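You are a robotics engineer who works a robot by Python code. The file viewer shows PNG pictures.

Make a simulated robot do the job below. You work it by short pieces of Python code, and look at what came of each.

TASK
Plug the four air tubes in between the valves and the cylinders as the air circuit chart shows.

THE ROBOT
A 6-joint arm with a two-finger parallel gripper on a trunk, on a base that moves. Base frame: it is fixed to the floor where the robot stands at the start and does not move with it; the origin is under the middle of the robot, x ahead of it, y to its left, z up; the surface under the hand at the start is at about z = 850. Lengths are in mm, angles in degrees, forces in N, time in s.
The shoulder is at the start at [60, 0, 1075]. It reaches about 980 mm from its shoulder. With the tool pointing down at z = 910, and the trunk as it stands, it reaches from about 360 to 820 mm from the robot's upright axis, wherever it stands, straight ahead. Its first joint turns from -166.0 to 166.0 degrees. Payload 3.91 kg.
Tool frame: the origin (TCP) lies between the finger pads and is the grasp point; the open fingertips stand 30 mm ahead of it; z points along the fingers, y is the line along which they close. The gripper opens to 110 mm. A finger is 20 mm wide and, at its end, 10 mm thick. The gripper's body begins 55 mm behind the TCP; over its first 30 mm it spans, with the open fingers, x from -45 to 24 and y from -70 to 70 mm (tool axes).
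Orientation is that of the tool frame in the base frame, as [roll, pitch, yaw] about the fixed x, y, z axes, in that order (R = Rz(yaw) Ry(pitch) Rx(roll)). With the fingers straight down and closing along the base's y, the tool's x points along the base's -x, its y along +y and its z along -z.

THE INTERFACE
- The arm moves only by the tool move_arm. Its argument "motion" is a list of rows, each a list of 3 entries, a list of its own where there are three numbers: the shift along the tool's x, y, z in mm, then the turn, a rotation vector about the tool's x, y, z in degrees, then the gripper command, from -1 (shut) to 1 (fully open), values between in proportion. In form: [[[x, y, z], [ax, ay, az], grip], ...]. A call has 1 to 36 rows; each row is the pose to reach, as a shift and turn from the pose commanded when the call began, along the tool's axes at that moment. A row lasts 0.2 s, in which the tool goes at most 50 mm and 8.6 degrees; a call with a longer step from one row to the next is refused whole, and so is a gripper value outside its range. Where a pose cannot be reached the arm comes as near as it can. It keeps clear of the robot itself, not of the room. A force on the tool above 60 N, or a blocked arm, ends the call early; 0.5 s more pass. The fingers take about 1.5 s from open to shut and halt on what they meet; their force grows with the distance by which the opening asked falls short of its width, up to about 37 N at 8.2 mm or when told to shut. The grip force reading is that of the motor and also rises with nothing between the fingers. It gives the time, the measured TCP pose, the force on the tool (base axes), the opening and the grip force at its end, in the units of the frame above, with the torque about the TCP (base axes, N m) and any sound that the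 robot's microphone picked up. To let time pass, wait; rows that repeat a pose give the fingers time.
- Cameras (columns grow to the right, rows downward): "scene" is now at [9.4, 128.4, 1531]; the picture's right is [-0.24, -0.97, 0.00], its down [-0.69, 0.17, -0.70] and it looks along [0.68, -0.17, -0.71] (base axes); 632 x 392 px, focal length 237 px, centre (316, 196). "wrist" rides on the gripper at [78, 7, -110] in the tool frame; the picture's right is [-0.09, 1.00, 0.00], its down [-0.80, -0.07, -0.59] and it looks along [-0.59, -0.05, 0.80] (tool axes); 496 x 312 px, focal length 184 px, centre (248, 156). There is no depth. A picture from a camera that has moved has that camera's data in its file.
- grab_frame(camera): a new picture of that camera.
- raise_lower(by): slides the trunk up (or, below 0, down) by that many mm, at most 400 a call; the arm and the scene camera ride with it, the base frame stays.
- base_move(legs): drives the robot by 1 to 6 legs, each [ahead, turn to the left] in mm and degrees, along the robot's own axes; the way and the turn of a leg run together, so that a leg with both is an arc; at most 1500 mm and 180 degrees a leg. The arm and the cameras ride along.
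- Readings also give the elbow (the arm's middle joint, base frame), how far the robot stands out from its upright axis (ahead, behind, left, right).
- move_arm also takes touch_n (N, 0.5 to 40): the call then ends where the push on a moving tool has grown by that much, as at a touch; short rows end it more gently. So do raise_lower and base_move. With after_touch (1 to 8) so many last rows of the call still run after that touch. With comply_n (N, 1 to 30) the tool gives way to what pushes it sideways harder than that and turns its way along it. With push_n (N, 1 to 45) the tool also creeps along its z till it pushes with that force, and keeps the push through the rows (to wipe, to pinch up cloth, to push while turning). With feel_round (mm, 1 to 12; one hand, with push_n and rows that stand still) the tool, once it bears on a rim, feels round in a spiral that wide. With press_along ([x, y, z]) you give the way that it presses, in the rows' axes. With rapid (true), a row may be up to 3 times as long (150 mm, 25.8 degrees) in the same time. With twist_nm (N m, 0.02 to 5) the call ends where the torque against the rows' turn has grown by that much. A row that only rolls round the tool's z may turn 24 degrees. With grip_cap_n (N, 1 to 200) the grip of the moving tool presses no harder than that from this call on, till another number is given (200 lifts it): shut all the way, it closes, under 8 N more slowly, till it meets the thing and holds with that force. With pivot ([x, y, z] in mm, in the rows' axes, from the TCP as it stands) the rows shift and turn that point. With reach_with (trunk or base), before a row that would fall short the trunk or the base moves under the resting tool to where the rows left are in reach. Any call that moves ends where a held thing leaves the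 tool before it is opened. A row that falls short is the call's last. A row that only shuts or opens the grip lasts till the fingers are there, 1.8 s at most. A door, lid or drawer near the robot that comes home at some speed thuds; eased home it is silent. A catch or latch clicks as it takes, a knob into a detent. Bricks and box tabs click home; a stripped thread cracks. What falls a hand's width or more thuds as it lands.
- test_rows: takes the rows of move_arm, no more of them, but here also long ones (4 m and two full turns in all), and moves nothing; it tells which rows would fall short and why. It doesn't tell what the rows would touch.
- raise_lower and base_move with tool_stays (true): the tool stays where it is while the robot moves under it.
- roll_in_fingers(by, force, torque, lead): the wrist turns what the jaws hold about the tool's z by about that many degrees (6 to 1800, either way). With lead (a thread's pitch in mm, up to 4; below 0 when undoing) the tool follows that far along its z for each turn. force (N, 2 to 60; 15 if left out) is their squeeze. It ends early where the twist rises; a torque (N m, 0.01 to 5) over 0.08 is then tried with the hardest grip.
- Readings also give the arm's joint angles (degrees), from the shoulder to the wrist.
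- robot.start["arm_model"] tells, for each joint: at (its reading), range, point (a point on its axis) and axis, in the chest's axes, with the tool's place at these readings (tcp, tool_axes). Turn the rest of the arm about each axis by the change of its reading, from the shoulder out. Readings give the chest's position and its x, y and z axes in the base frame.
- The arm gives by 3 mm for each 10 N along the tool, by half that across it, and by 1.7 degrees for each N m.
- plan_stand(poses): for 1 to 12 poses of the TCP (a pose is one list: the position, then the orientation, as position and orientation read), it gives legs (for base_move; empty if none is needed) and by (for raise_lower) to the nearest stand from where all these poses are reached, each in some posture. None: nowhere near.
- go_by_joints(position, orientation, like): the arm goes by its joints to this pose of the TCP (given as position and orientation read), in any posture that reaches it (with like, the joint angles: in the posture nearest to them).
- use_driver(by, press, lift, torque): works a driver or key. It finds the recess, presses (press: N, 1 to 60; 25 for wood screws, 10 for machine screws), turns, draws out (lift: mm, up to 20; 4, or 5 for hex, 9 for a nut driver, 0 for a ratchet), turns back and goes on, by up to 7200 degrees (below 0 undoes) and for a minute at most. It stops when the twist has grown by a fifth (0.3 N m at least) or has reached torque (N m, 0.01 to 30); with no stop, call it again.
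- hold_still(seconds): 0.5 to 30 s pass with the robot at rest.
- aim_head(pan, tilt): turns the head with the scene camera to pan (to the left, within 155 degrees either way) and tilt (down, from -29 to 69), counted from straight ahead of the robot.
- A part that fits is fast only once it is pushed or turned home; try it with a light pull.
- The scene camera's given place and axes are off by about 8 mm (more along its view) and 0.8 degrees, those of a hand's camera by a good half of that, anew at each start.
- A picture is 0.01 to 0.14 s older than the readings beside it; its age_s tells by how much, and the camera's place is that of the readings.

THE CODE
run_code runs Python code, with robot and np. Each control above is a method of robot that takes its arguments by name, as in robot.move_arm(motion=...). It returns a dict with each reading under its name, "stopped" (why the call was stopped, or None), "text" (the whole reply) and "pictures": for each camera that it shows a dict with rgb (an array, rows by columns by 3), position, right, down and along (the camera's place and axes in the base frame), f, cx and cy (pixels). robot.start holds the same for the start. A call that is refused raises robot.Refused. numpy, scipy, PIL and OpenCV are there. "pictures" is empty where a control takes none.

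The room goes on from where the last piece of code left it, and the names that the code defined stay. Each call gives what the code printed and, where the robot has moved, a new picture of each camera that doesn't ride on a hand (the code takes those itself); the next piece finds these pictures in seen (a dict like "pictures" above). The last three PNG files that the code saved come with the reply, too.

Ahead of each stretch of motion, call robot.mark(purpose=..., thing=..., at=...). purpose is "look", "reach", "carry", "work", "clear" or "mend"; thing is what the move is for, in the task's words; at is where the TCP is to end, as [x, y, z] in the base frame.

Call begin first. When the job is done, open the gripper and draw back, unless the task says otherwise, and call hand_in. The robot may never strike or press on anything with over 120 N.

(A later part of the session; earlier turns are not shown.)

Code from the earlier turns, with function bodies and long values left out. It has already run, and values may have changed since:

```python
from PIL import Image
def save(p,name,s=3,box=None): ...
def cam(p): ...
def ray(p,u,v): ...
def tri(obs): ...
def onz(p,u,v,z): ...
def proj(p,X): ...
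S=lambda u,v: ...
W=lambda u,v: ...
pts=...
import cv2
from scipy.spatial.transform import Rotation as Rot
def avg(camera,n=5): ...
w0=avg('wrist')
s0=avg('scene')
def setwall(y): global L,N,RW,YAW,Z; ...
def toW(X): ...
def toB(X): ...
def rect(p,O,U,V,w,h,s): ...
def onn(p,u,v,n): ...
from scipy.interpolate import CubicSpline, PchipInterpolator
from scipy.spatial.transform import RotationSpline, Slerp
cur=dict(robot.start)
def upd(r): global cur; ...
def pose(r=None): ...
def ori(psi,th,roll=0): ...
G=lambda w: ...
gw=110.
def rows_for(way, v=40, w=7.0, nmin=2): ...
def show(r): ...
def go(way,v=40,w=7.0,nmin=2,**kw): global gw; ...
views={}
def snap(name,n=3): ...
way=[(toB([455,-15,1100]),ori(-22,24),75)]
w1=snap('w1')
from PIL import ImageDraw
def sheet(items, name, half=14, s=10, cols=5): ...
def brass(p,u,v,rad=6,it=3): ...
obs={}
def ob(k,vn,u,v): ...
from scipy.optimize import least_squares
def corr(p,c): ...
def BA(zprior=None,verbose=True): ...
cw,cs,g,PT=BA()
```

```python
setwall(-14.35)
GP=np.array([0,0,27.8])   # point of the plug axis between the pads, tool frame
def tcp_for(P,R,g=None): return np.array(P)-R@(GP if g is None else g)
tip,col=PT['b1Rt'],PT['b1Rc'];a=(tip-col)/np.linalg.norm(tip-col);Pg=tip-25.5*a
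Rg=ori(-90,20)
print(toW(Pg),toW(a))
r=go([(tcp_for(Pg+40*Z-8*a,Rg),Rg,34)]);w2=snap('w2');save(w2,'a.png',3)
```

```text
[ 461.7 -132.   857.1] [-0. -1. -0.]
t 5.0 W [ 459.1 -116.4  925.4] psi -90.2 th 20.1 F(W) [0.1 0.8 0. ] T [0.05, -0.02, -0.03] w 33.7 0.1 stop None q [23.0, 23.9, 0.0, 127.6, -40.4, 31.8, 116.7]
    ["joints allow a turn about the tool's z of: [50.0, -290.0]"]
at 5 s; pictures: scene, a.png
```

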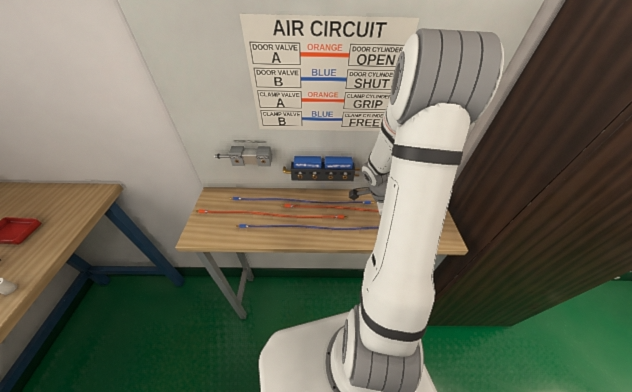

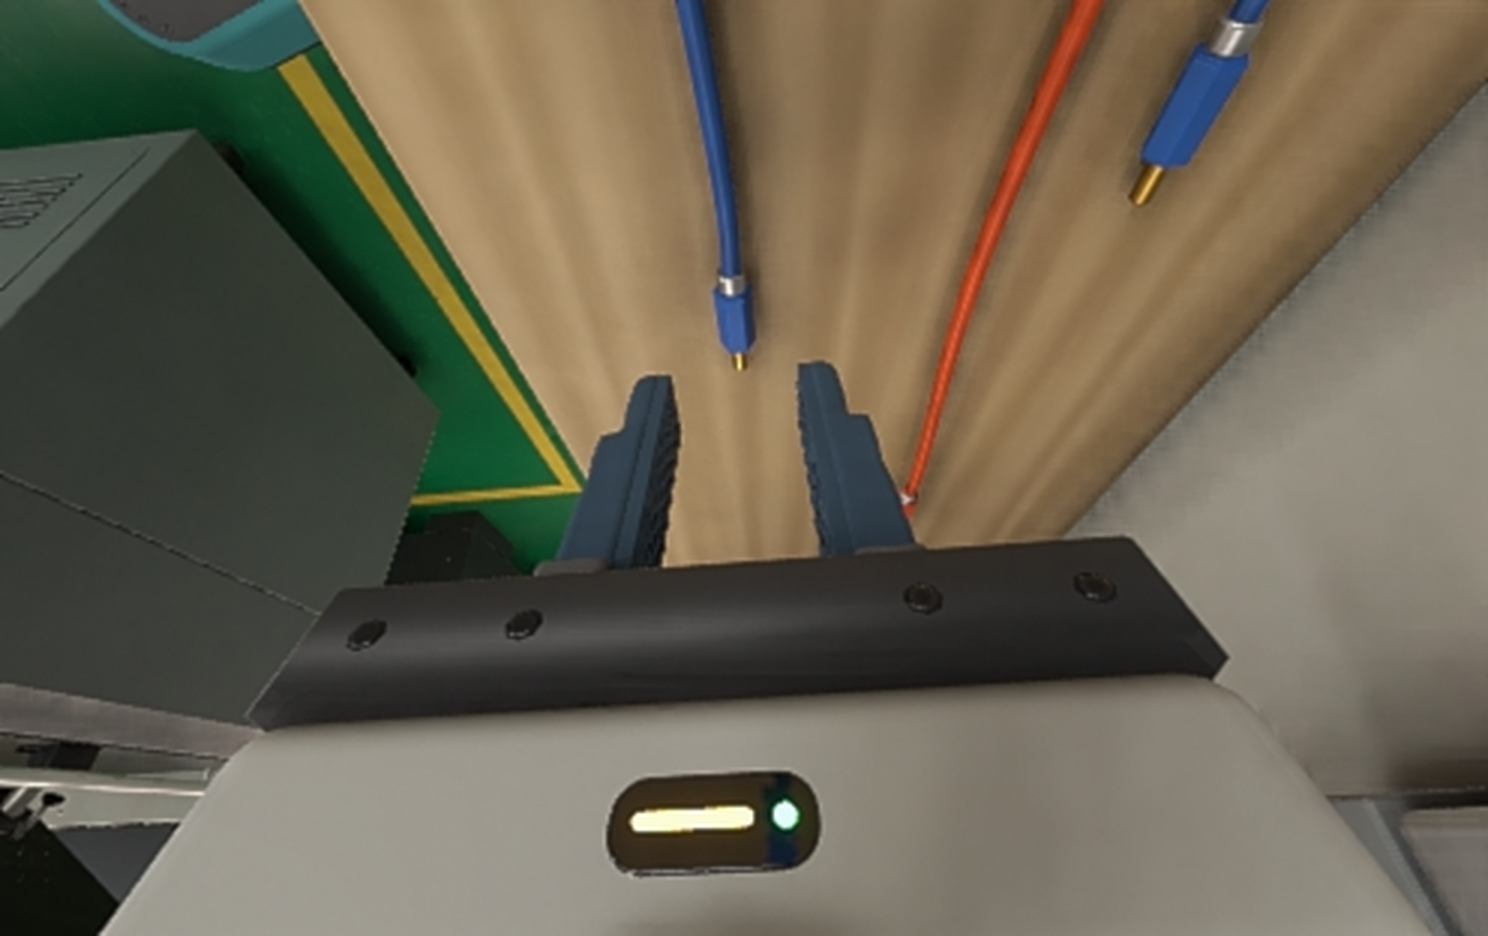

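```python
print(cur['chest position'],cur['robot x, y, heading'])
def zoom(p,box,s,name,marks=[]):
    im=Image.fromarray(p['rgb']).crop(box);im=im.resize((im.width*s,im.height*s),Image.BICUBIC);d=ImageDraw.Draw(im)
    for x in range((box[0]+9)//10*10,box[2],10): d.line([(x-box[0])*s,0,(x-box[0])*s,8],fill=(255,255,0));d.text(((x-box[0])*s+2,8),str(x),fill=(255,255,0))
    for y in range((box[1]+9)//10*10,box[3],10): d.line([0,(y-box[1])*s,8,(y-box[1])*s],fill=(255,255,0));d.text((10,(y-box[1])*s-4),str(y),fill=(255,255,0))
    for u,v in marks:
        x,y=(u-box[0])*s,(v-box[1])*s;d.line([x-5,y,x+5,y],fill=(0,255,0));d.line([x,y-5,x,y+5],fill=(0,255,0))
    im.save(name)
c2=corr(w2,cw);tp,tR=pose()
mk=[proj(c2,PT[k]) for k in['b1Rt','b1Rc','b2Rt','b2Rc']]+[proj(c2,tp+tR@[x,y,z]) for x in(-10,10) for y in(-16.85,16.85) for z in(30,0)]
zoom(w2,(190,80,310,190),11,'a.png',mk);zoom(w2,(360,0,440,80),12,'b.png',mk)
```

```text
[0.2, -0.3, 1074.7] [1.6, -0.1, 0.2]
at 5 s; pictures: a.png, b.png
```

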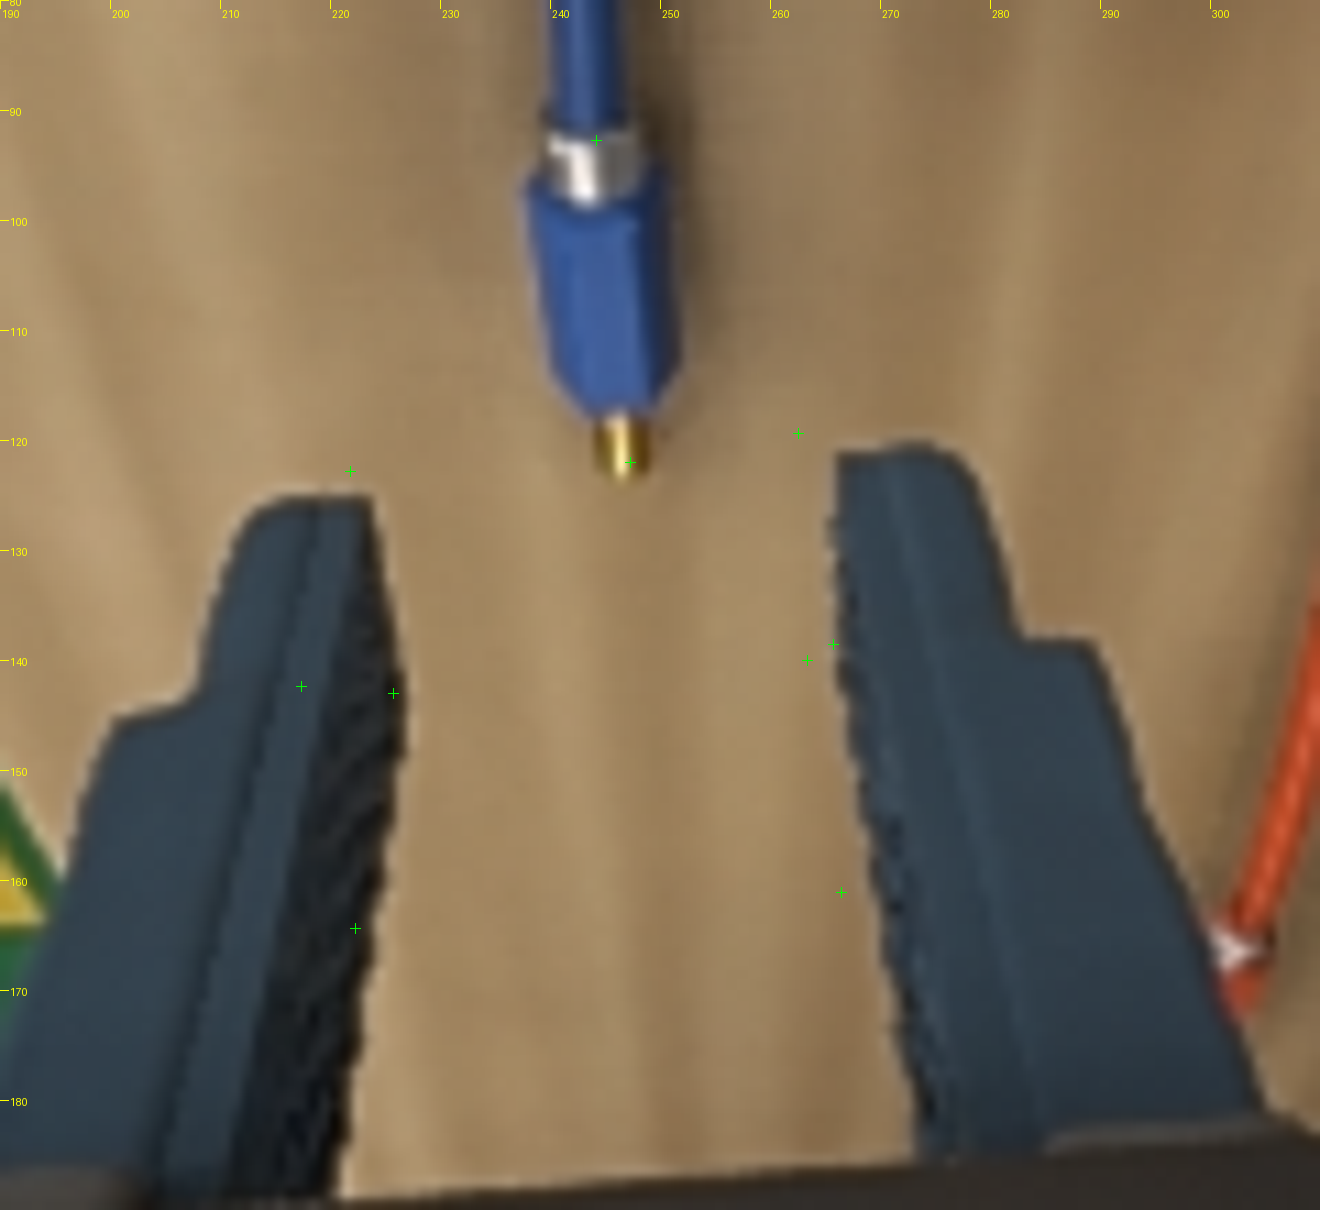

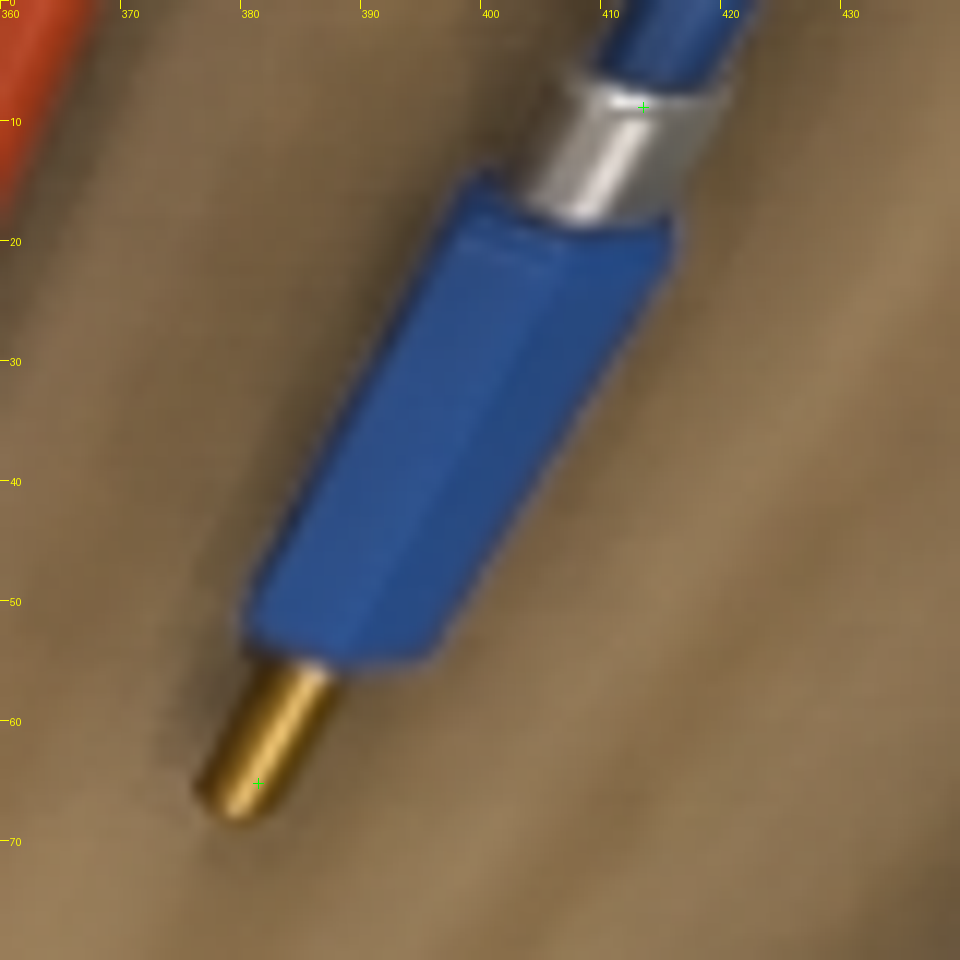

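```python
ob('b1Rt','w2',246.6,122.0);ob('b1Rc','w2',243.9,93.5);ob('b2Rt','w2',379.7,66.3);ob('b2Rc','w2',412,11);ob('o2Rc','w2',302.2,166)
toolobs=[('w2',np.array([10,0,30.]),np.array([244.85,123.2]),np.array([.4,1.2]))]
def BA(zprior=None,verbose=True):
    keys=list(obs);vns=[v for v in views if v!='s0' and any(v in o for o in obs.values())]
    X0=[]
    for k in keys:
        o=obs[k];wv=[(views[vn],*uv) for vn,uv in o.items()]
        if k[0] in 'vc': X0.append(toB(onn(*wv[0],608)))
        else: X0.append(onz(*wv[0],850))
    def un(x): return x[:6],x[6:12],x[12:20],x[20:20+6*len(vns)].reshape(-1,6),x[20+6*len(vns):].reshape(-1,3)
    def res(x,det=False):
        cw,cs,g,cv,X=un(x);yaw,zt,nv,zv,nc,zc,nw,_=g
        n_=np.array([np.cos(np.radians(yaw)),np.sin(np.radians(yaw)),0])
        V={vn:corr(views[vn],cw+c) for vn,c in zip(vns,cv)};V['s0']=corr(s0,cs)
        r=[cw/[3,3,4,.4,.4,.4],cs/[6,6,9,.7,.7,.7],(cv/[.3,.3,.3,.06,.06,.06]).ravel(),[_]]
        D={}
        for vn,Pt,uv,sg in toolobs:
            p=views[vn];e=proj(corr(p,cw),p['tp']+p['tR']@Pt)-uv;D['tool'+vn]=e;r.append(e/sg)
        for k,P in zip(keys,X):
            for vn,uv in obs[k].items():
                e=proj(V[vn],P)-uv;D[k+'.'+vn]=e;r.append(e/(0.3 if k[0] in 'vc' else 0.7))
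            if k[0]=='v': r.append([(P@n_-nv)/.1,(P[2]-zv)/.1])
            elif k[0]=='c': r.append([(P@n_-nc)/.1,(P[2]-zc)/(.1 if k[1]=='r' else 20),(nc-nv)/2])
            elif k[0]=='t':
                r.append([(P[2]-zt)/.2])
                if k[1]=='B': r.append([(P@n_-nw)/.5])
            else: r.append([(P[2]-zt-6)/1.])
        if zprior: r.append([(zt-zprior[0])/zprior[1]])
        return D if det else np.concatenate(r)
    x0=np.r_[np.zeros(12),[-14,850,608,960,608,1025,655,0],np.zeros(6*len(vns)),np.ravel(X0)]
    s=least_squares(res,x0,loss='soft_l1',f_scale=2);cw,cs,g,cv,X=un(s.x)
    sd=np.sqrt(np.diag(np.linalg.pinv(s.jac.T@s.jac)))
    if verbose:
        print('cost',s.cost,'cw',cw.round(2).tolist(),'sd',sd[:6].round(2).tolist(),'cs',cs.round(2).tolist());print('yaw,zt,nv,zv,nc,zc,nw',g.round(2).tolist(),'sd',sd[12:19].round(2).tolist())
        print({k:e.round(1).tolist() for k,e in res(s.x,True).items() if np.abs(e).max()>.7})
    return cw,cs,g,dict(zip(keys,X))
cw,cs,g,PT=BA()
for k,P in PT.items(): print(k,toW(P))
c2=corr(w2,cw)
for uv in [(379.7,66.3),(386.3,53),(408,17),(414.5,6)]: print(toW(onz(c2,*uv,g[1]+6)))
print([toW(onz(c2,*uv,g[1]+6)) for uv in [(237.5,97),(250.3,96.5),(240,113),(251.8,112)]])
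```

```text
cost 11.473312682703003 cw [-0.88, -1.14, 1.55, -0.21, 0.7, 0.56] sd [0.74, 1.11, 1.3, 0.22, 0.27, 0.28] cs [3.26, 4.23, -2.99, -1.31, 0.44, -0.44]
yaw,zt,nv,zv,nc,zc,nw [-14.58, 850.24, 607.96, 956.78, 608.13, 1022.57, 653.29, 0.0] sd [0.39, 2.23, 1.27, 2.09, 1.32, 1.86, 2.22]
{'tBR.w0': [0.8, -0.1], 'tBR.w1': [-0.9, 0.8], 'o2Lc.s0': [-0.7, 0.0]}
v1 [608.7 176.7 956.8]
v2 [608.5 124.7 956.8]
v3 [608.2  67.  956.8]
v4 [608.   15.3 956.8]
cr1 [ 607.7 -107.8 1022.6]
cr2 [ 607.3 -197.2 1022.6]
b1Rc [ 459.8 -118.1  856.2]
o1Rc [504.8  44.7 856.3]
b2Rc [577.9 -64.9 856.2]
o2Rc [ 538.4 -265.6  856.4]
b1Rt [ 459.2 -156.9  856.1]
o1Rt [504.    4.7 856.2]
b2Rt [ 576.7 -103.8  856.2]
tBR [ 651.8 -380.1  850.2]
b1Lc [461.7 358.9 856.2]
o1Lc [524.5 522.1 856.3]
o2Lc [556.9 209.4 856.3]
b2Lc [590.5 411.8 856.2]
tFL [375.6 573.9 850.2]
tBL [655.6 573.6 850.2]
cl1 [ 609.3  300.1 1024.3]
cl2 [ 609.7  389.5 1023.5]
tFR [ 374.5 -374.6  850.2]
[ 576.3 -103.5  856.2]
[575.8 -92.4 856.2]
[577.3 -68.2 856.2]
[577.6 -62.1 856.2]
[array([ 453.2, -121. ,  856.2]), array([ 465.4, -121.9,  856.2]), array([ 453.2, -141.6,  856.2]), array([ 465.6, -141.8,  856.2])]
at 5 s; pictures: none, as the robot has not moved
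```

```python
setwall(-14.5)
tip,col=PT['b1Rt'],PT['b1Rc'];a=(tip-col)/np.linalg.norm(tip-col);Pg=tip-24.5*a;Pg[2]=850.2+5.5
GP=np.array([0,0,28.85]);Rg=ori(-90.3,20)
T=tcp_for(Pg,Rg);print(toW(T))
r=go([(T+6*Z,Rg,28),(T-3*Z,Rg,28)],v=5,touch_n=2.5)
w3=snap('w3');zoom(w3,(190,80,310,190),9,'a.png')
```

```text
[ 460.  -121.3  882.8]
t 8.0 W [ 460.3 -122.1  881. ] psi -90.6 th 20.2 F(W) [0.5 0.4 0.2] T [0.02, -0.03, -0.01] w 28.3 0.0 stop stopped in row 11: the force on the tool changed by as much as was asked; the commanded pose now lies on the row's line, as far along as the tool got q [23.8, 30.2, 0.0, 127.5, -47.9, 27.4, 125.2]
    ["joints allow a turn about the tool's z of: [50.0, -290.0]", "stopped in row 11: the force on the tool changed by as much as was asked; the commanded pose now lies on the row's line, as far along as the tool got"]
at 8 s; pictures: scene, a.png
```

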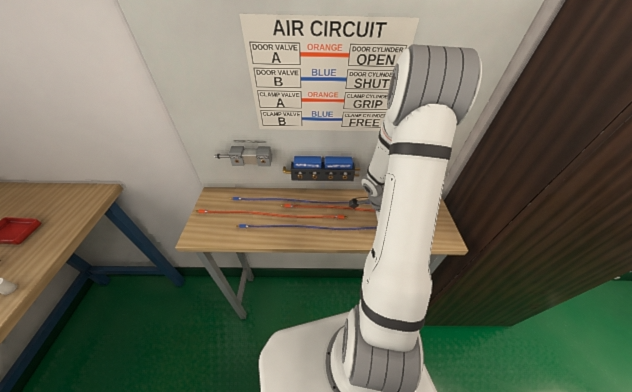

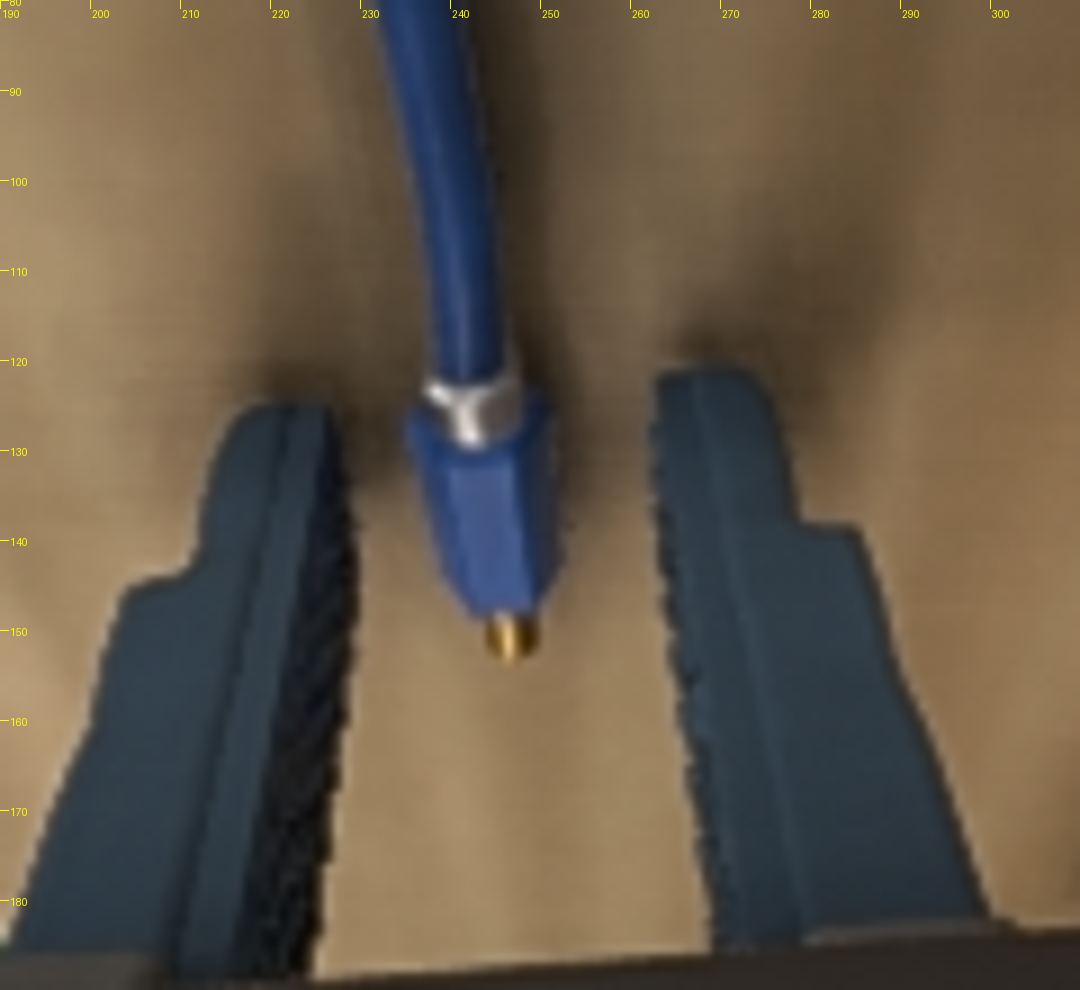

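```python
def grip(w,dz=0,n=1,**kw):
    global gw
    p,R=pose();s=(R.T@np.array([0,0,dz])).round(2).tolist()
    r=upd(robot.move_arm(motion=[[s,[0,0,0],G(w)]]*n,**kw));gw=w;show(r);return r
r=grip(0)
w4=snap('w4');zoom(w4,(210,100,280,170),14,'a.png')
```

```text
t 8.7 W [ 460.4 -122.   881. ] psi -90.6 th 20.2 F(W) [-0.3  0.9  0.3] T [0.03, 0.01, -0.02] w 11.3 37.3 stop None q [23.8, 30.2, 0.0, 127.5, -47.9, 27.4, 125.2]
    ['mean force: [0.05, -0.04, 0.86]', "joints allow a turn about the tool's z of: [50.0, -290.0]"]
at 9 s; pictures: scene, a.png
```

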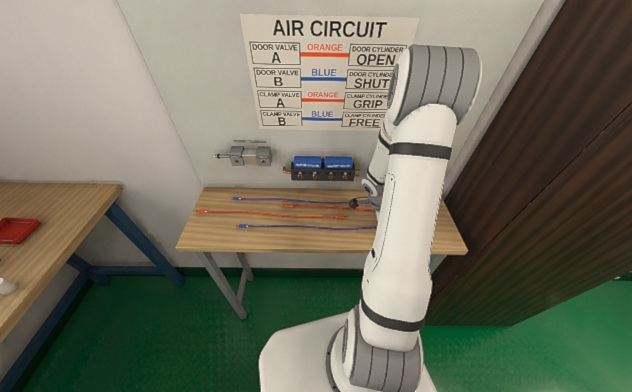

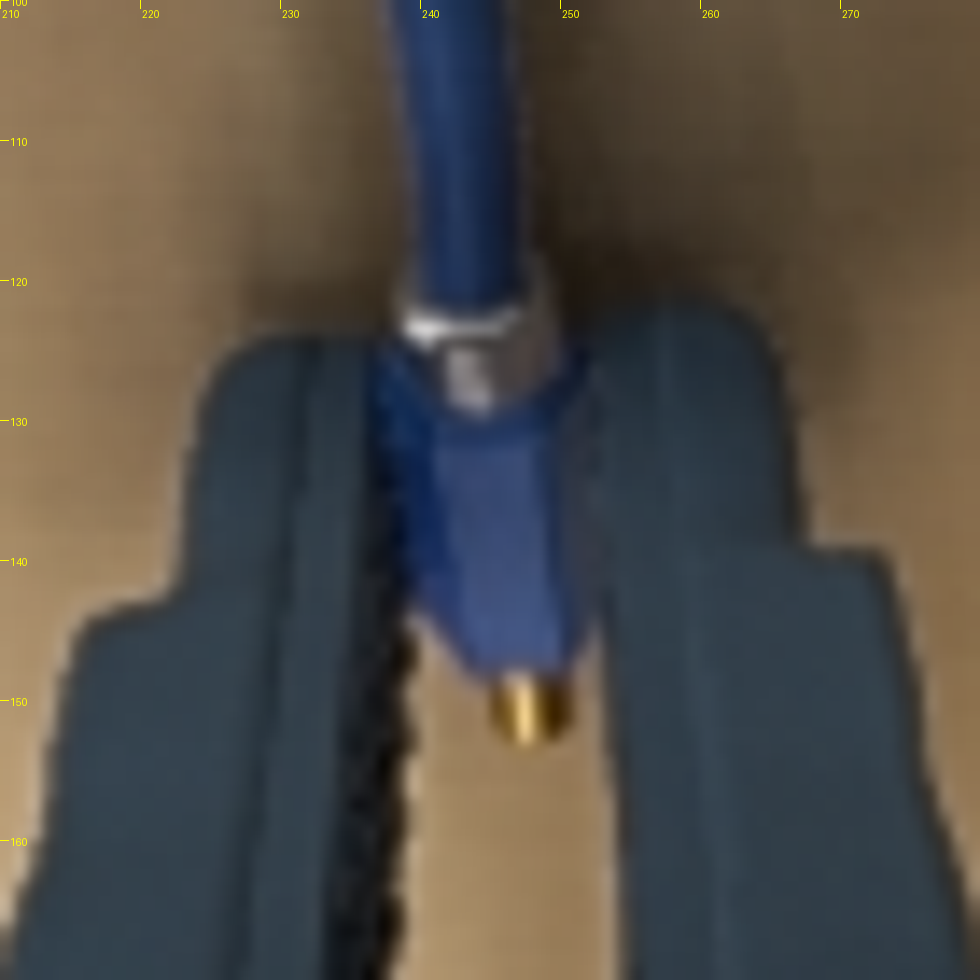

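```python
ZT=849.5
def tip_tool(p,uv,z=None):
    P=onz(corr(p,cw),*uv,ZT+5.5 if z is None else z);return p['tR'].T@(P-p['tp'])
TIP=tip_tool(w4,(247.9,151.0));AX=w4['tR'].T@(np.array([1,1,0])*-w4['tR'][:,0]);AX/=np.linalg.norm(AX);print(TIP,AX.round(3).tolist())
Ri=ori(0,20.2)
def at_port(k,d,R=None,off=(0,0)): 
    R=Ri if R is None else R
    return PT[k]-d*N+off[0]*L+off[1]*Z-R@TIP
p0,_=pose()
robot.mark(purpose='carry',thing='blue tube plug to clamp cylinder FREE port',at=at_port('cr1',-10).tolist())
way=[(p0+45*Z+5*N,ori(-82,20.2),0),(toB([500,-116,1020]),ori(-30,20.2),0),(at_port('cr1',35),Ri,0)]
r=go(way,v=32,w=6.5);w5=snap('w5');save(w5,'a.png',3);zoom(w5,(200,100,300,190),11,'b.png',[proj(corr(w5,cw),PT['cr1']),proj(corr(w5,cw),w5['tp']+w5['tR']@TIP)])
```

```text
[-23.8   0.9  36.5] [-0.938, -0.0, 0.345]
t 12.6 W [ 539.6 -107.3 1049.4] psi 0.2 th 20.0 F(W) [ 0.3  0.1 -0.4] T [0.03, -0.03, 0.02] w 10.5 36.9 stop None q [31.2, 12.8, 0.0, 118.3, 11.8, 30.3, -26.1]
    ["joints allow a turn about the tool's z of: [200.0, -140.0]"]
at 13 s; pictures: scene, a.png, b.png
```

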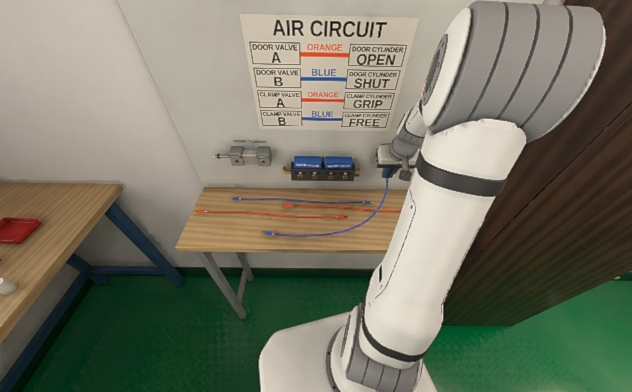

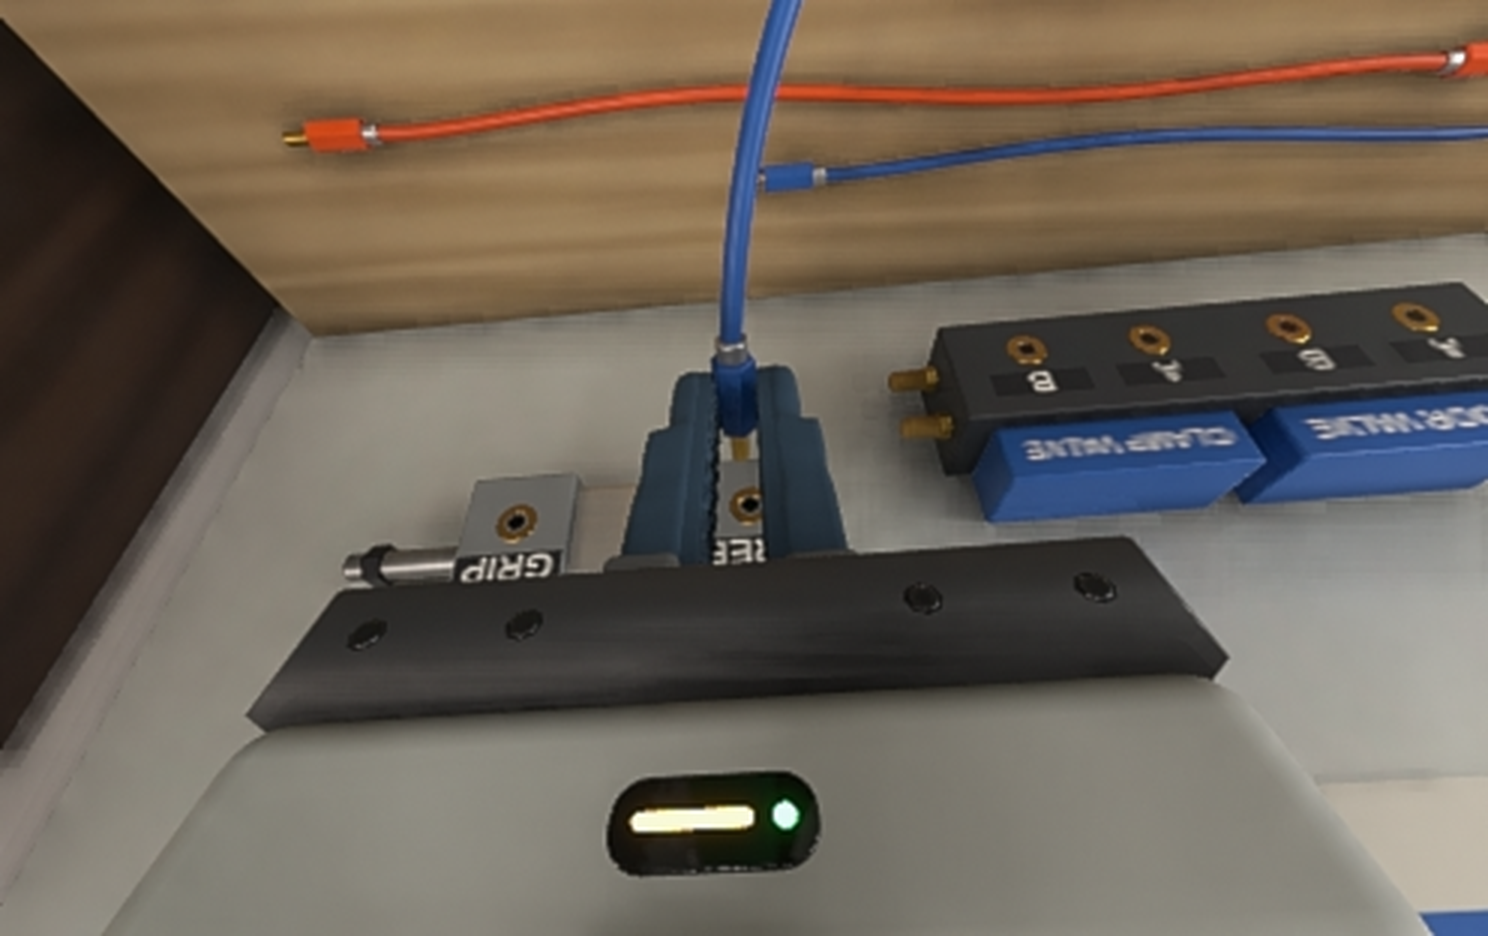

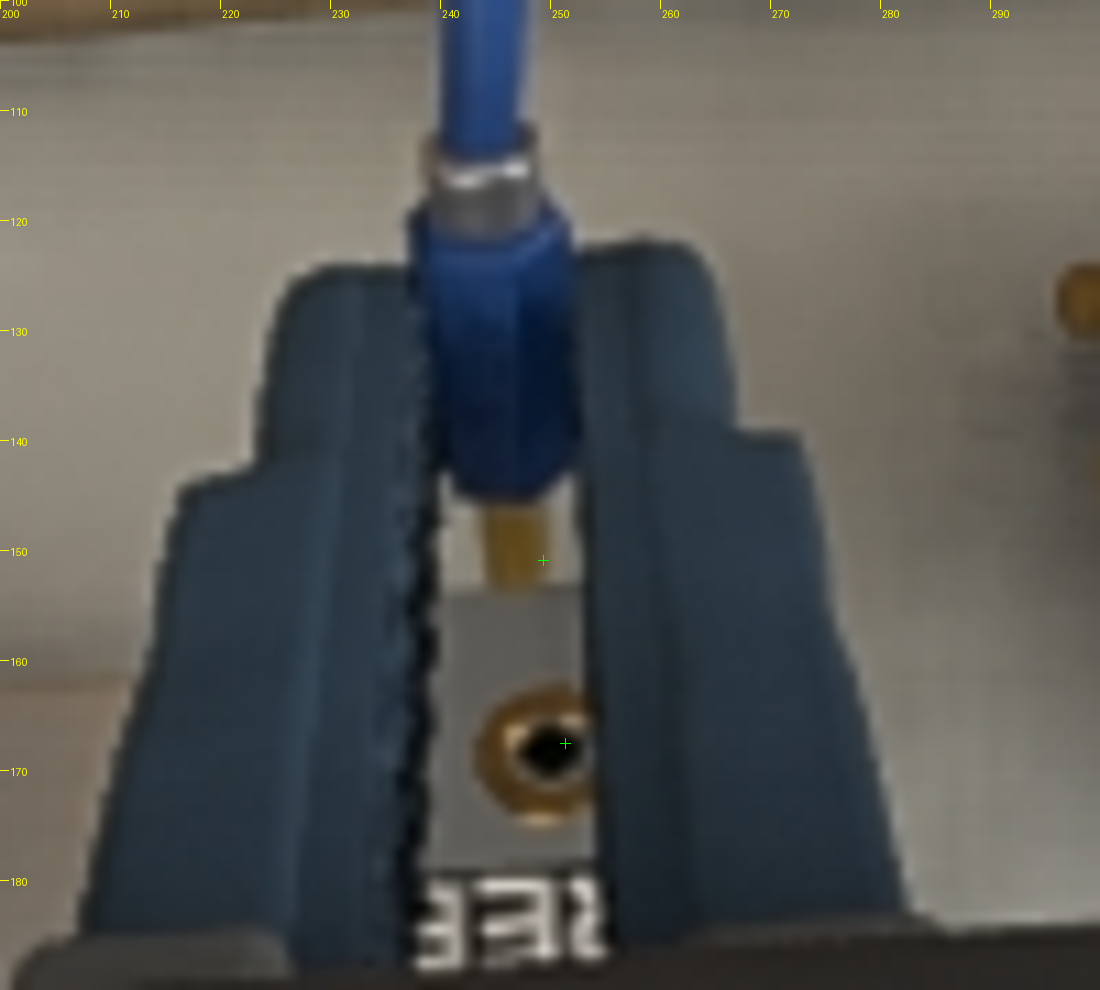

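```python
r_=robot.grab_frame(camera='wrist');print([k for k in r_ if k!='pictures'],r_.get('position'),r_.get('orientation'),cur['position'],cur['orientation'])
def Rc_(p):
    U,_,Vt=np.linalg.svd(np.c_[p['right'],p['down'],p['along']]);return U@Vt
for vn,p in views.items():
    if 'tp' in p: print(vn,(p['tR'].T@(p['position']-p['tp'])).round(2).tolist(),Rot.from_matrix(p['tR'].T@Rc_(p)).as_rotvec(degrees=True).round(2).tolist())
a=cv2.resize(w4['rgb'][105:160,228:264],None,fx=20,fy=20,interpolation=cv2.INTER_CUBIC);b=cv2.resize(w5['rgb'][105:160,228:264],None,fx=20,fy=20,interpolation=cv2.INTER_CUBIC)
im=Image.fromarray((255*(np.hstack([a,b])/255.)**.6).astype('u1'));d=ImageDraw.Draw(im)
for y in range(105,160,5): d.line([710,(y-105)*20,730,(y-105)*20],fill=(255,255,0));d.text((732,(y-105)*20),str(y),fill=(255,255,0))
im.save('a.png')
save(seen['scene'],'b.png',8,(340,130,440,250))
```

```text
['stopped', 'text', 'taken'] None None [495.5, -239.0, 1049.4] [179.8, 20.0, 165.7]
w0 [78.7, 5.1, -110.3] [-27.56, -30.25, 91.46]
w1 [78.68, 5.83, -110.98] [-27.7, -30.1, 91.54]
w2 [78.09, 7.76, -109.39] [-27.57, -30.25, 91.45]
w3 [78.48, 8.77, -110.6] [-27.68, -30.27, 91.52]
w4 [78.48, 8.77, -110.6] [-27.68, -30.26, 91.52]
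w5 [77.21, 7.54, -109.38] [-27.51, -30.24, 91.56]
at 13 s; pictures: a.png, b.png
```

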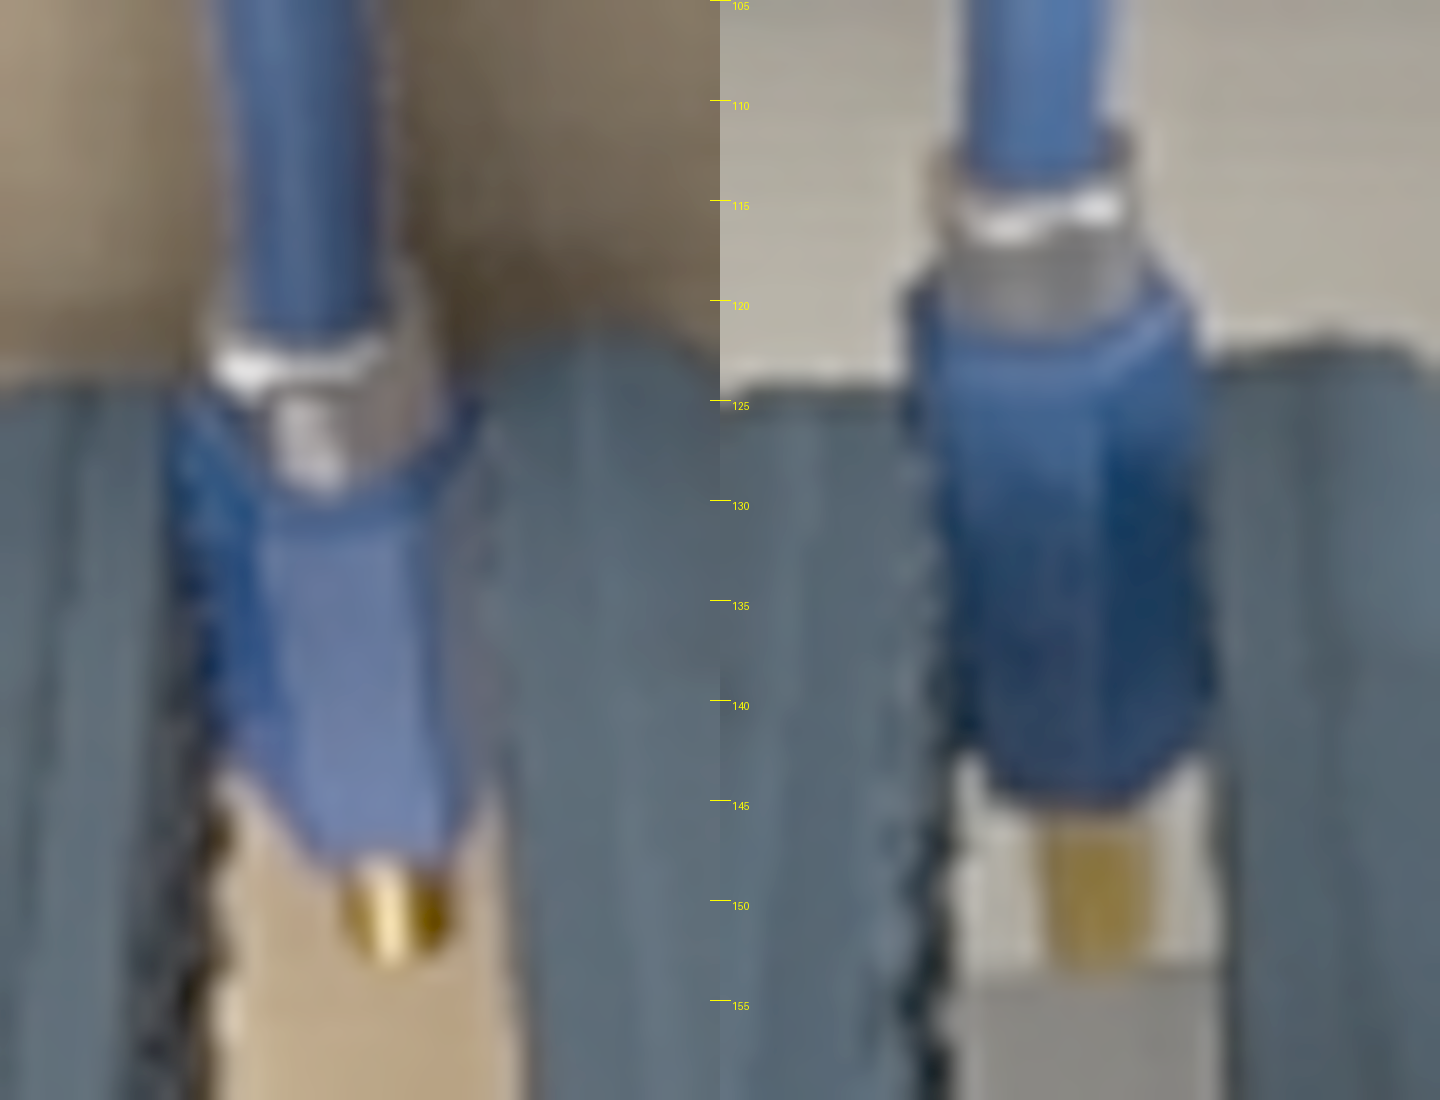

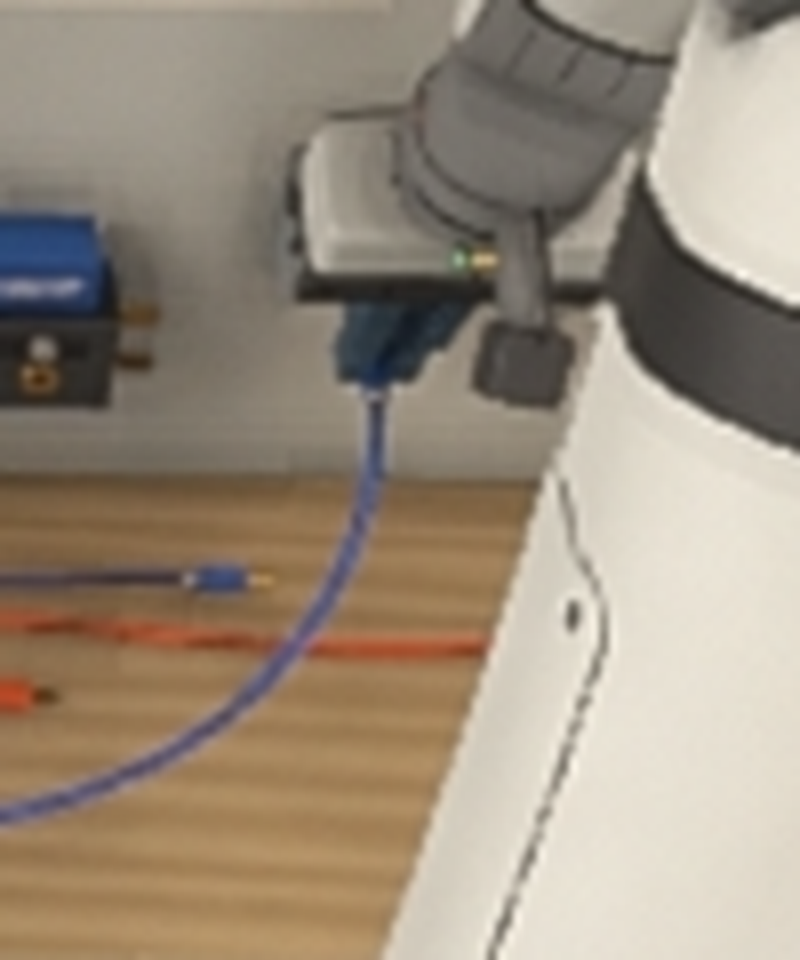

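```python
for vn,p in views.items():
    if 'tp' in p: print(vn,(p['position']-p['tp']-p['tR']@[78.3,7,-110.2]).round(2).tolist())
# new port observations
c5=corr(w5,cw)
for k,rr in dict(cr2=9,v4=9,v3=9.5,v2=10,v1=10.5).items():
    u,v=proj(c5,PT[k]);ob(k,'w5',*brass(w5,u,v,rad=rr));print(k,np.array(obs[k]['w5'])-[u,v])
ob('cr1','w5',249.9,168.4);ob('tBR','w5',313/3,337/3);ob('o2Rc','w5',370/3,133/3);ob('b2Rc','w5',820/3,176/3)
ob('b1Rt','w3',246.8,151.0)
sheet([(k,w5,*obs[k]['w5']) for k in obs if 'w5' in obs[k]],'a.png',half=12,s=12,cols=5)
cw,cs,g,PT=BA(zprior=(849.3,.6))
for k,P in PT.items():
    if k[0] in 'vc':print(k,toW(P))
```

```text
w0 [-0.4, -1.9, 0.1]
w1 [-1.22, -0.56, 0.56]
w2 [0.62, -0.65, -0.69]
w3 [1.79, -0.16, 0.31]
w4 [1.79, -0.16, 0.31]
w5 [1.39, 0.2, -0.4]
cr2 [-0.2  0.7]
v4 [-1.8  1.3]
v3 [-2.1  1.4]
v2 [-2.4  1.6]
v1 [-3.   1.7]
cost 17.526098584947704 cw [-0.9, -1.49, 0.08, -0.3, 0.83, 0.39] sd [0.53, 0.97, 0.97, 0.18, 0.15, 0.2] cs [2.42, 5.42, -7.34, -1.24, 0.41, -0.56]
yaw,zt,nv,zv,nc,zc,nw [-14.37, 849.33, 609.93, 955.29, 610.12, 1021.66, 655.19, -0.0] sd [0.28, 0.57, 0.76, 1.22, 0.88, 1.13, 1.66]
{'tBR.w1': [-0.6, 0.7]}
v1 [609.5 180.3 955.3]
v2 [609.6 128.  955.3]
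v3 [609.8  69.7 955.3]
v4 [609.9  17.4 955.3]
cr1 [ 610.4 -107.1 1021.7]
cr2 [ 610.6 -196.9 1021.7]
cl1 [ 609.4  304.4 1023.5]
cl2 [ 609.2  394.4 1022.7]
at 13 s; pictures: a.png
```

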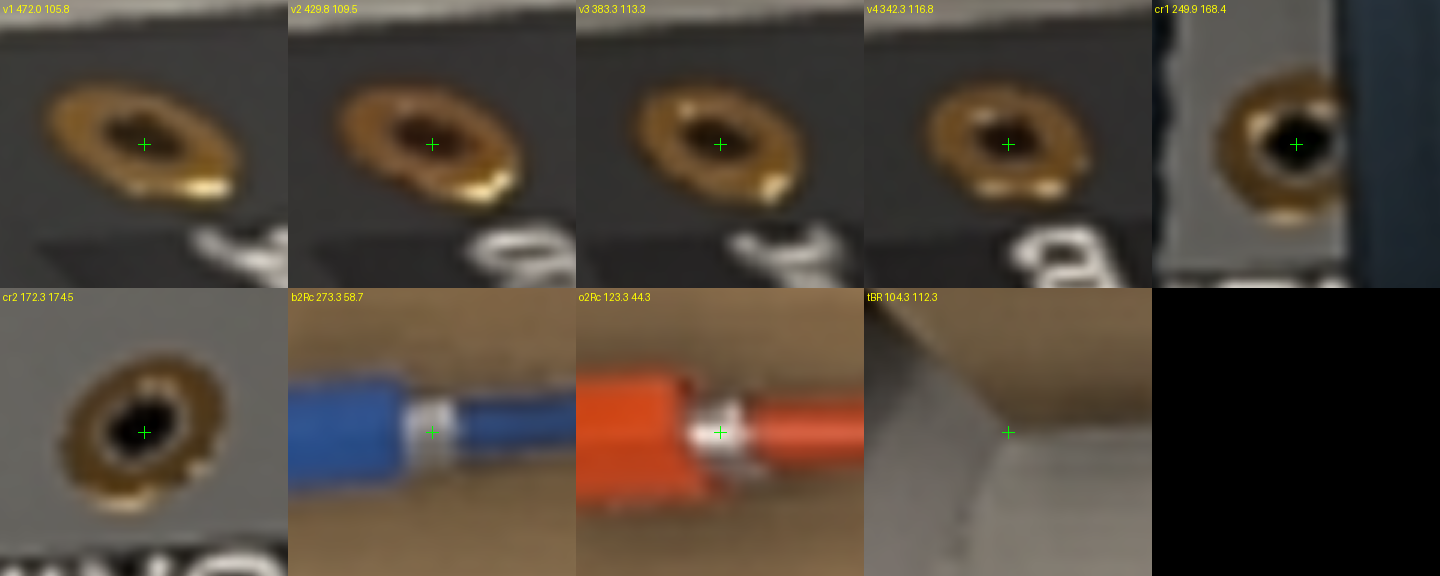

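```python
setwall(-14.4)
MP=np.array([78.3,7,-110.2]);MR=Rot.from_rotvec([-27.6,-30.24,91.52],degrees=True).as_matrix()
def toolpose(p):
    R=Rc_(p)@MR.T;return np.array(p['position'])-R@MP,R
for vn,p in views.items():
    if vn!='s0': p['rp']=p['tp'];p['tp'],p['tR']=toolpose(p)
def snap(name,n=3):
    p=avg('wrist',n);p['rp']=pose()[0];p['tp'],p['tR']=toolpose(p);views[name]=p;return p
cw,cs,g,PT=BA(zprior=(849.5,.6))
def tcam():
    return corr(dict(position=MP,right=MR[:,0],down=MR[:,1],along=MR[:,2],f=183.9,cx=248.,cy=156.),cw)
def feats(tipx,tipz,ang,rt):
    a=np.array([-np.cos(np.radians(ang)),0,np.sin(np.radians(ang))]);up=np.array([-a[2],0,a[0]]);T=np.array([tipx,0,tipz]);c=tcam()
    return np.array([proj(c,T-s*a+r*up)[1] for s,r in [(0,2.2),(11,rt),(41,4.2),(35,4.2),(35,rt),(41,3)]])
f4=np.array([153.2,148.0,124.5,129.7,131.7,122.3]);f5=np.array([154.0,145.5,117.2,121.9,124.2,114.7])
TIP4=tip_tool(w4,(247.9,151.0),ZT+5.5);print(TIP4)
b=f4-feats(TIP4[0],TIP4[2],20.2,5.4);print('bias',b)
for zc in [26,28,29,30,32]:
    def rs(x):
        z_at=x[1]-(3-x[0])*np.tan(np.radians(x[2]))
        return np.r_[feats(*x,5.8)+b-f5,(z_at-zc)*3]
    s=least_squares(rs,[-23,34,10]);print(zc,s.x,s.fun)
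print('orig z at x=3',TIP4[2]-(3-TIP4[0])*np.tan(np.radians(20.2)))
```

```text
cost 15.545339616083087 cw [-0.31, -1.65, 0.1, -0.33, 0.84, 0.32] sd [0.5, 0.97, 0.96, 0.18, 0.15, 0.19] cs [2.03, 5.51, -6.97, -1.24, 0.41, -0.62]
yaw,zt,nv,zv,nc,zc,nw [-14.29, 849.5, 610.07, 955.22, 610.21, 1021.71, 655.26, 0.0] sd [0.28, 0.57, 0.76, 1.22, 0.88, 1.13, 1.66]
{}
[-23.6   0.   36.9]
bias [ 0.3 -1.1 -1.1 -1.  -0.2 -2.2]
26 [-19.1  30.   10.2] [-0.6  0.7 -1.   0.8  0.7 -0.5  0. ]
28 [-20.5  31.8   9.1] [-0.5  0.6 -1.   0.8  0.6 -0.4  0. ]
29 [-21.2  32.7   8.6] [-0.5  0.6 -1.   0.8  0.6 -0.4  0. ]
30 [-21.9  33.5   8.1] [-0.5  0.6 -1.   0.8  0.5 -0.4  0. ]
32 [-23.3  35.2   7. ] [-0.4  0.5 -1.   0.8  0.5 -0.3  0. ]
orig z at x=3 27.111189449397852
at 13 s; pictures: none, as the robot has not moved
```

```python
def tip_on_ray(uv,z):
    o,d=ray(tcam(),*uv);return o+d*(z-o[2])/d[2]
TIP=tip_on_ray((246.9,152.2),31.8);print(TIP)
lastp=w5
def goc(way,ref,**kw):
    # targets given for the camera-derived tool pose; shift them into the readings' frame
    p,R=pose();dR=R@ref['tR'].T;return go([(P-ref['tp']+p,dR@Rr,o) for P,Rr,o in way],**kw)
Ri=ori(0,10)
r=goc([(at_port('cr1',10),Ri,0)],w5,v=12,w=4);w6=snap('w6')
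c6=corr(w6,cw);print(toW(w6['tp']+w6['tR']@TIP-PT['cr1']))
def plugview(p,k,name='a.png'):
    c=corr(p,cw);q=dict(p);q['rgb']=(255*(p['rgb']/255.)**.7).astype('u1')
    zoom(q,(226,106,270,176),16,name,[proj(c,PT[k]),proj(tcam(),TIP)]);print('port px',proj(c,PT[k]),'tip px',proj(tcam(),TIP))
plugview(w6,'cr1')
```

```text
[-21.3  -0.8  31.8]
t 13.9 W [ 571.3 -105.  1050.1] psi -0.1 th 10.1 F(W) [ 0.   1.1 -0.8] T [0.02, -0.03, -0.05] w 10.5 37.3 stop None q [28.6, 19.9, 0.0, 106.1, 3.7, 44.3, -16.6]
    ["joints allow a turn about the tool's z of: [190.0, -150.0]"]
[-11.2   0.1   0.4]
port px [247.7 159.8] tip px [246.9 152.2]
at 14 s; pictures: scene, a.png
```

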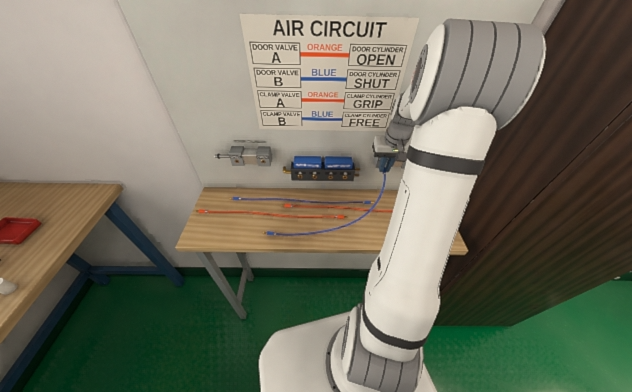

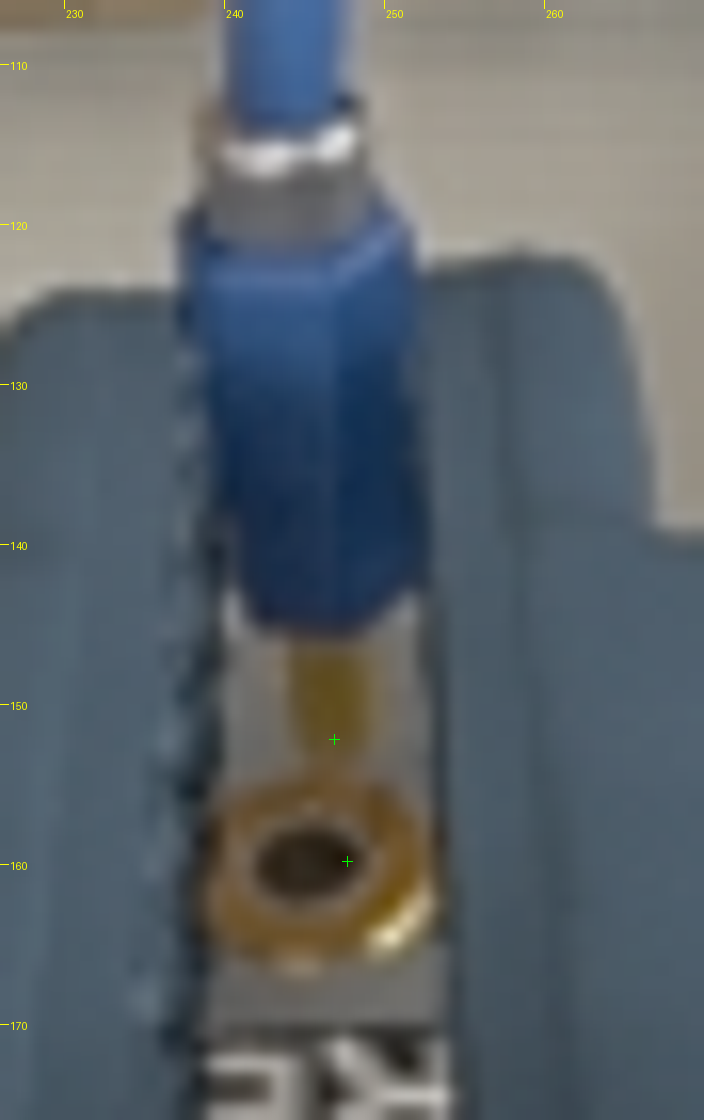

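```python
def port_err(p,uv,nface=None):
    # wall-frame vector from the stem tip to the port seen at uv
    P=onn(corr(p,cw),*uv,nface or NF);return P-toW(p['tp']+p['tR']@TIP)
NF=609.7
e=port_err(w6,(245.5,160.0));print(e)
def shift(dW,steps=None,grip_w=None,**kw):
    # straight shift(s) in wall axes from the commanded pose
    p,R=pose();pts_=np.atleast_2d(dW);rows=[];prev=np.zeros(3)
    for q,st in zip(pts_,steps):
        for i in range(1,st+1): rows.append([(R.T@toB(prev+(q-prev)*i/st)).round(2).tolist(),[0,0,0],G(gw if grip_w is None else grip_w)])
        prev=q
    r=upd(robot.move_arm(motion=rows,**kw));show(r);return r
r=shift([e-[2.5,0,0]],[3]);w7=snap('w7');plugview(w7,'cr1')
```

```text
[10.5 -2.3  0.3]
t 14.8 W [ 580.4 -110.4 1047.7] psi -0.1 th 10.1 F(W) [-0.3 -0.5  0. ] T [0.0, 0.0, -0.01] w 10.5 37.7 stop None q [28.8, 20.9, 0.0, 104.6, 3.8, 44.8, -16.8]
    ["joints allow a turn about the tool's z of: [190.0, -150.0]"]
port px [248.3 155.9] tip px [246.9 152.2]
at 15 s; pictures: scene, a.png
```

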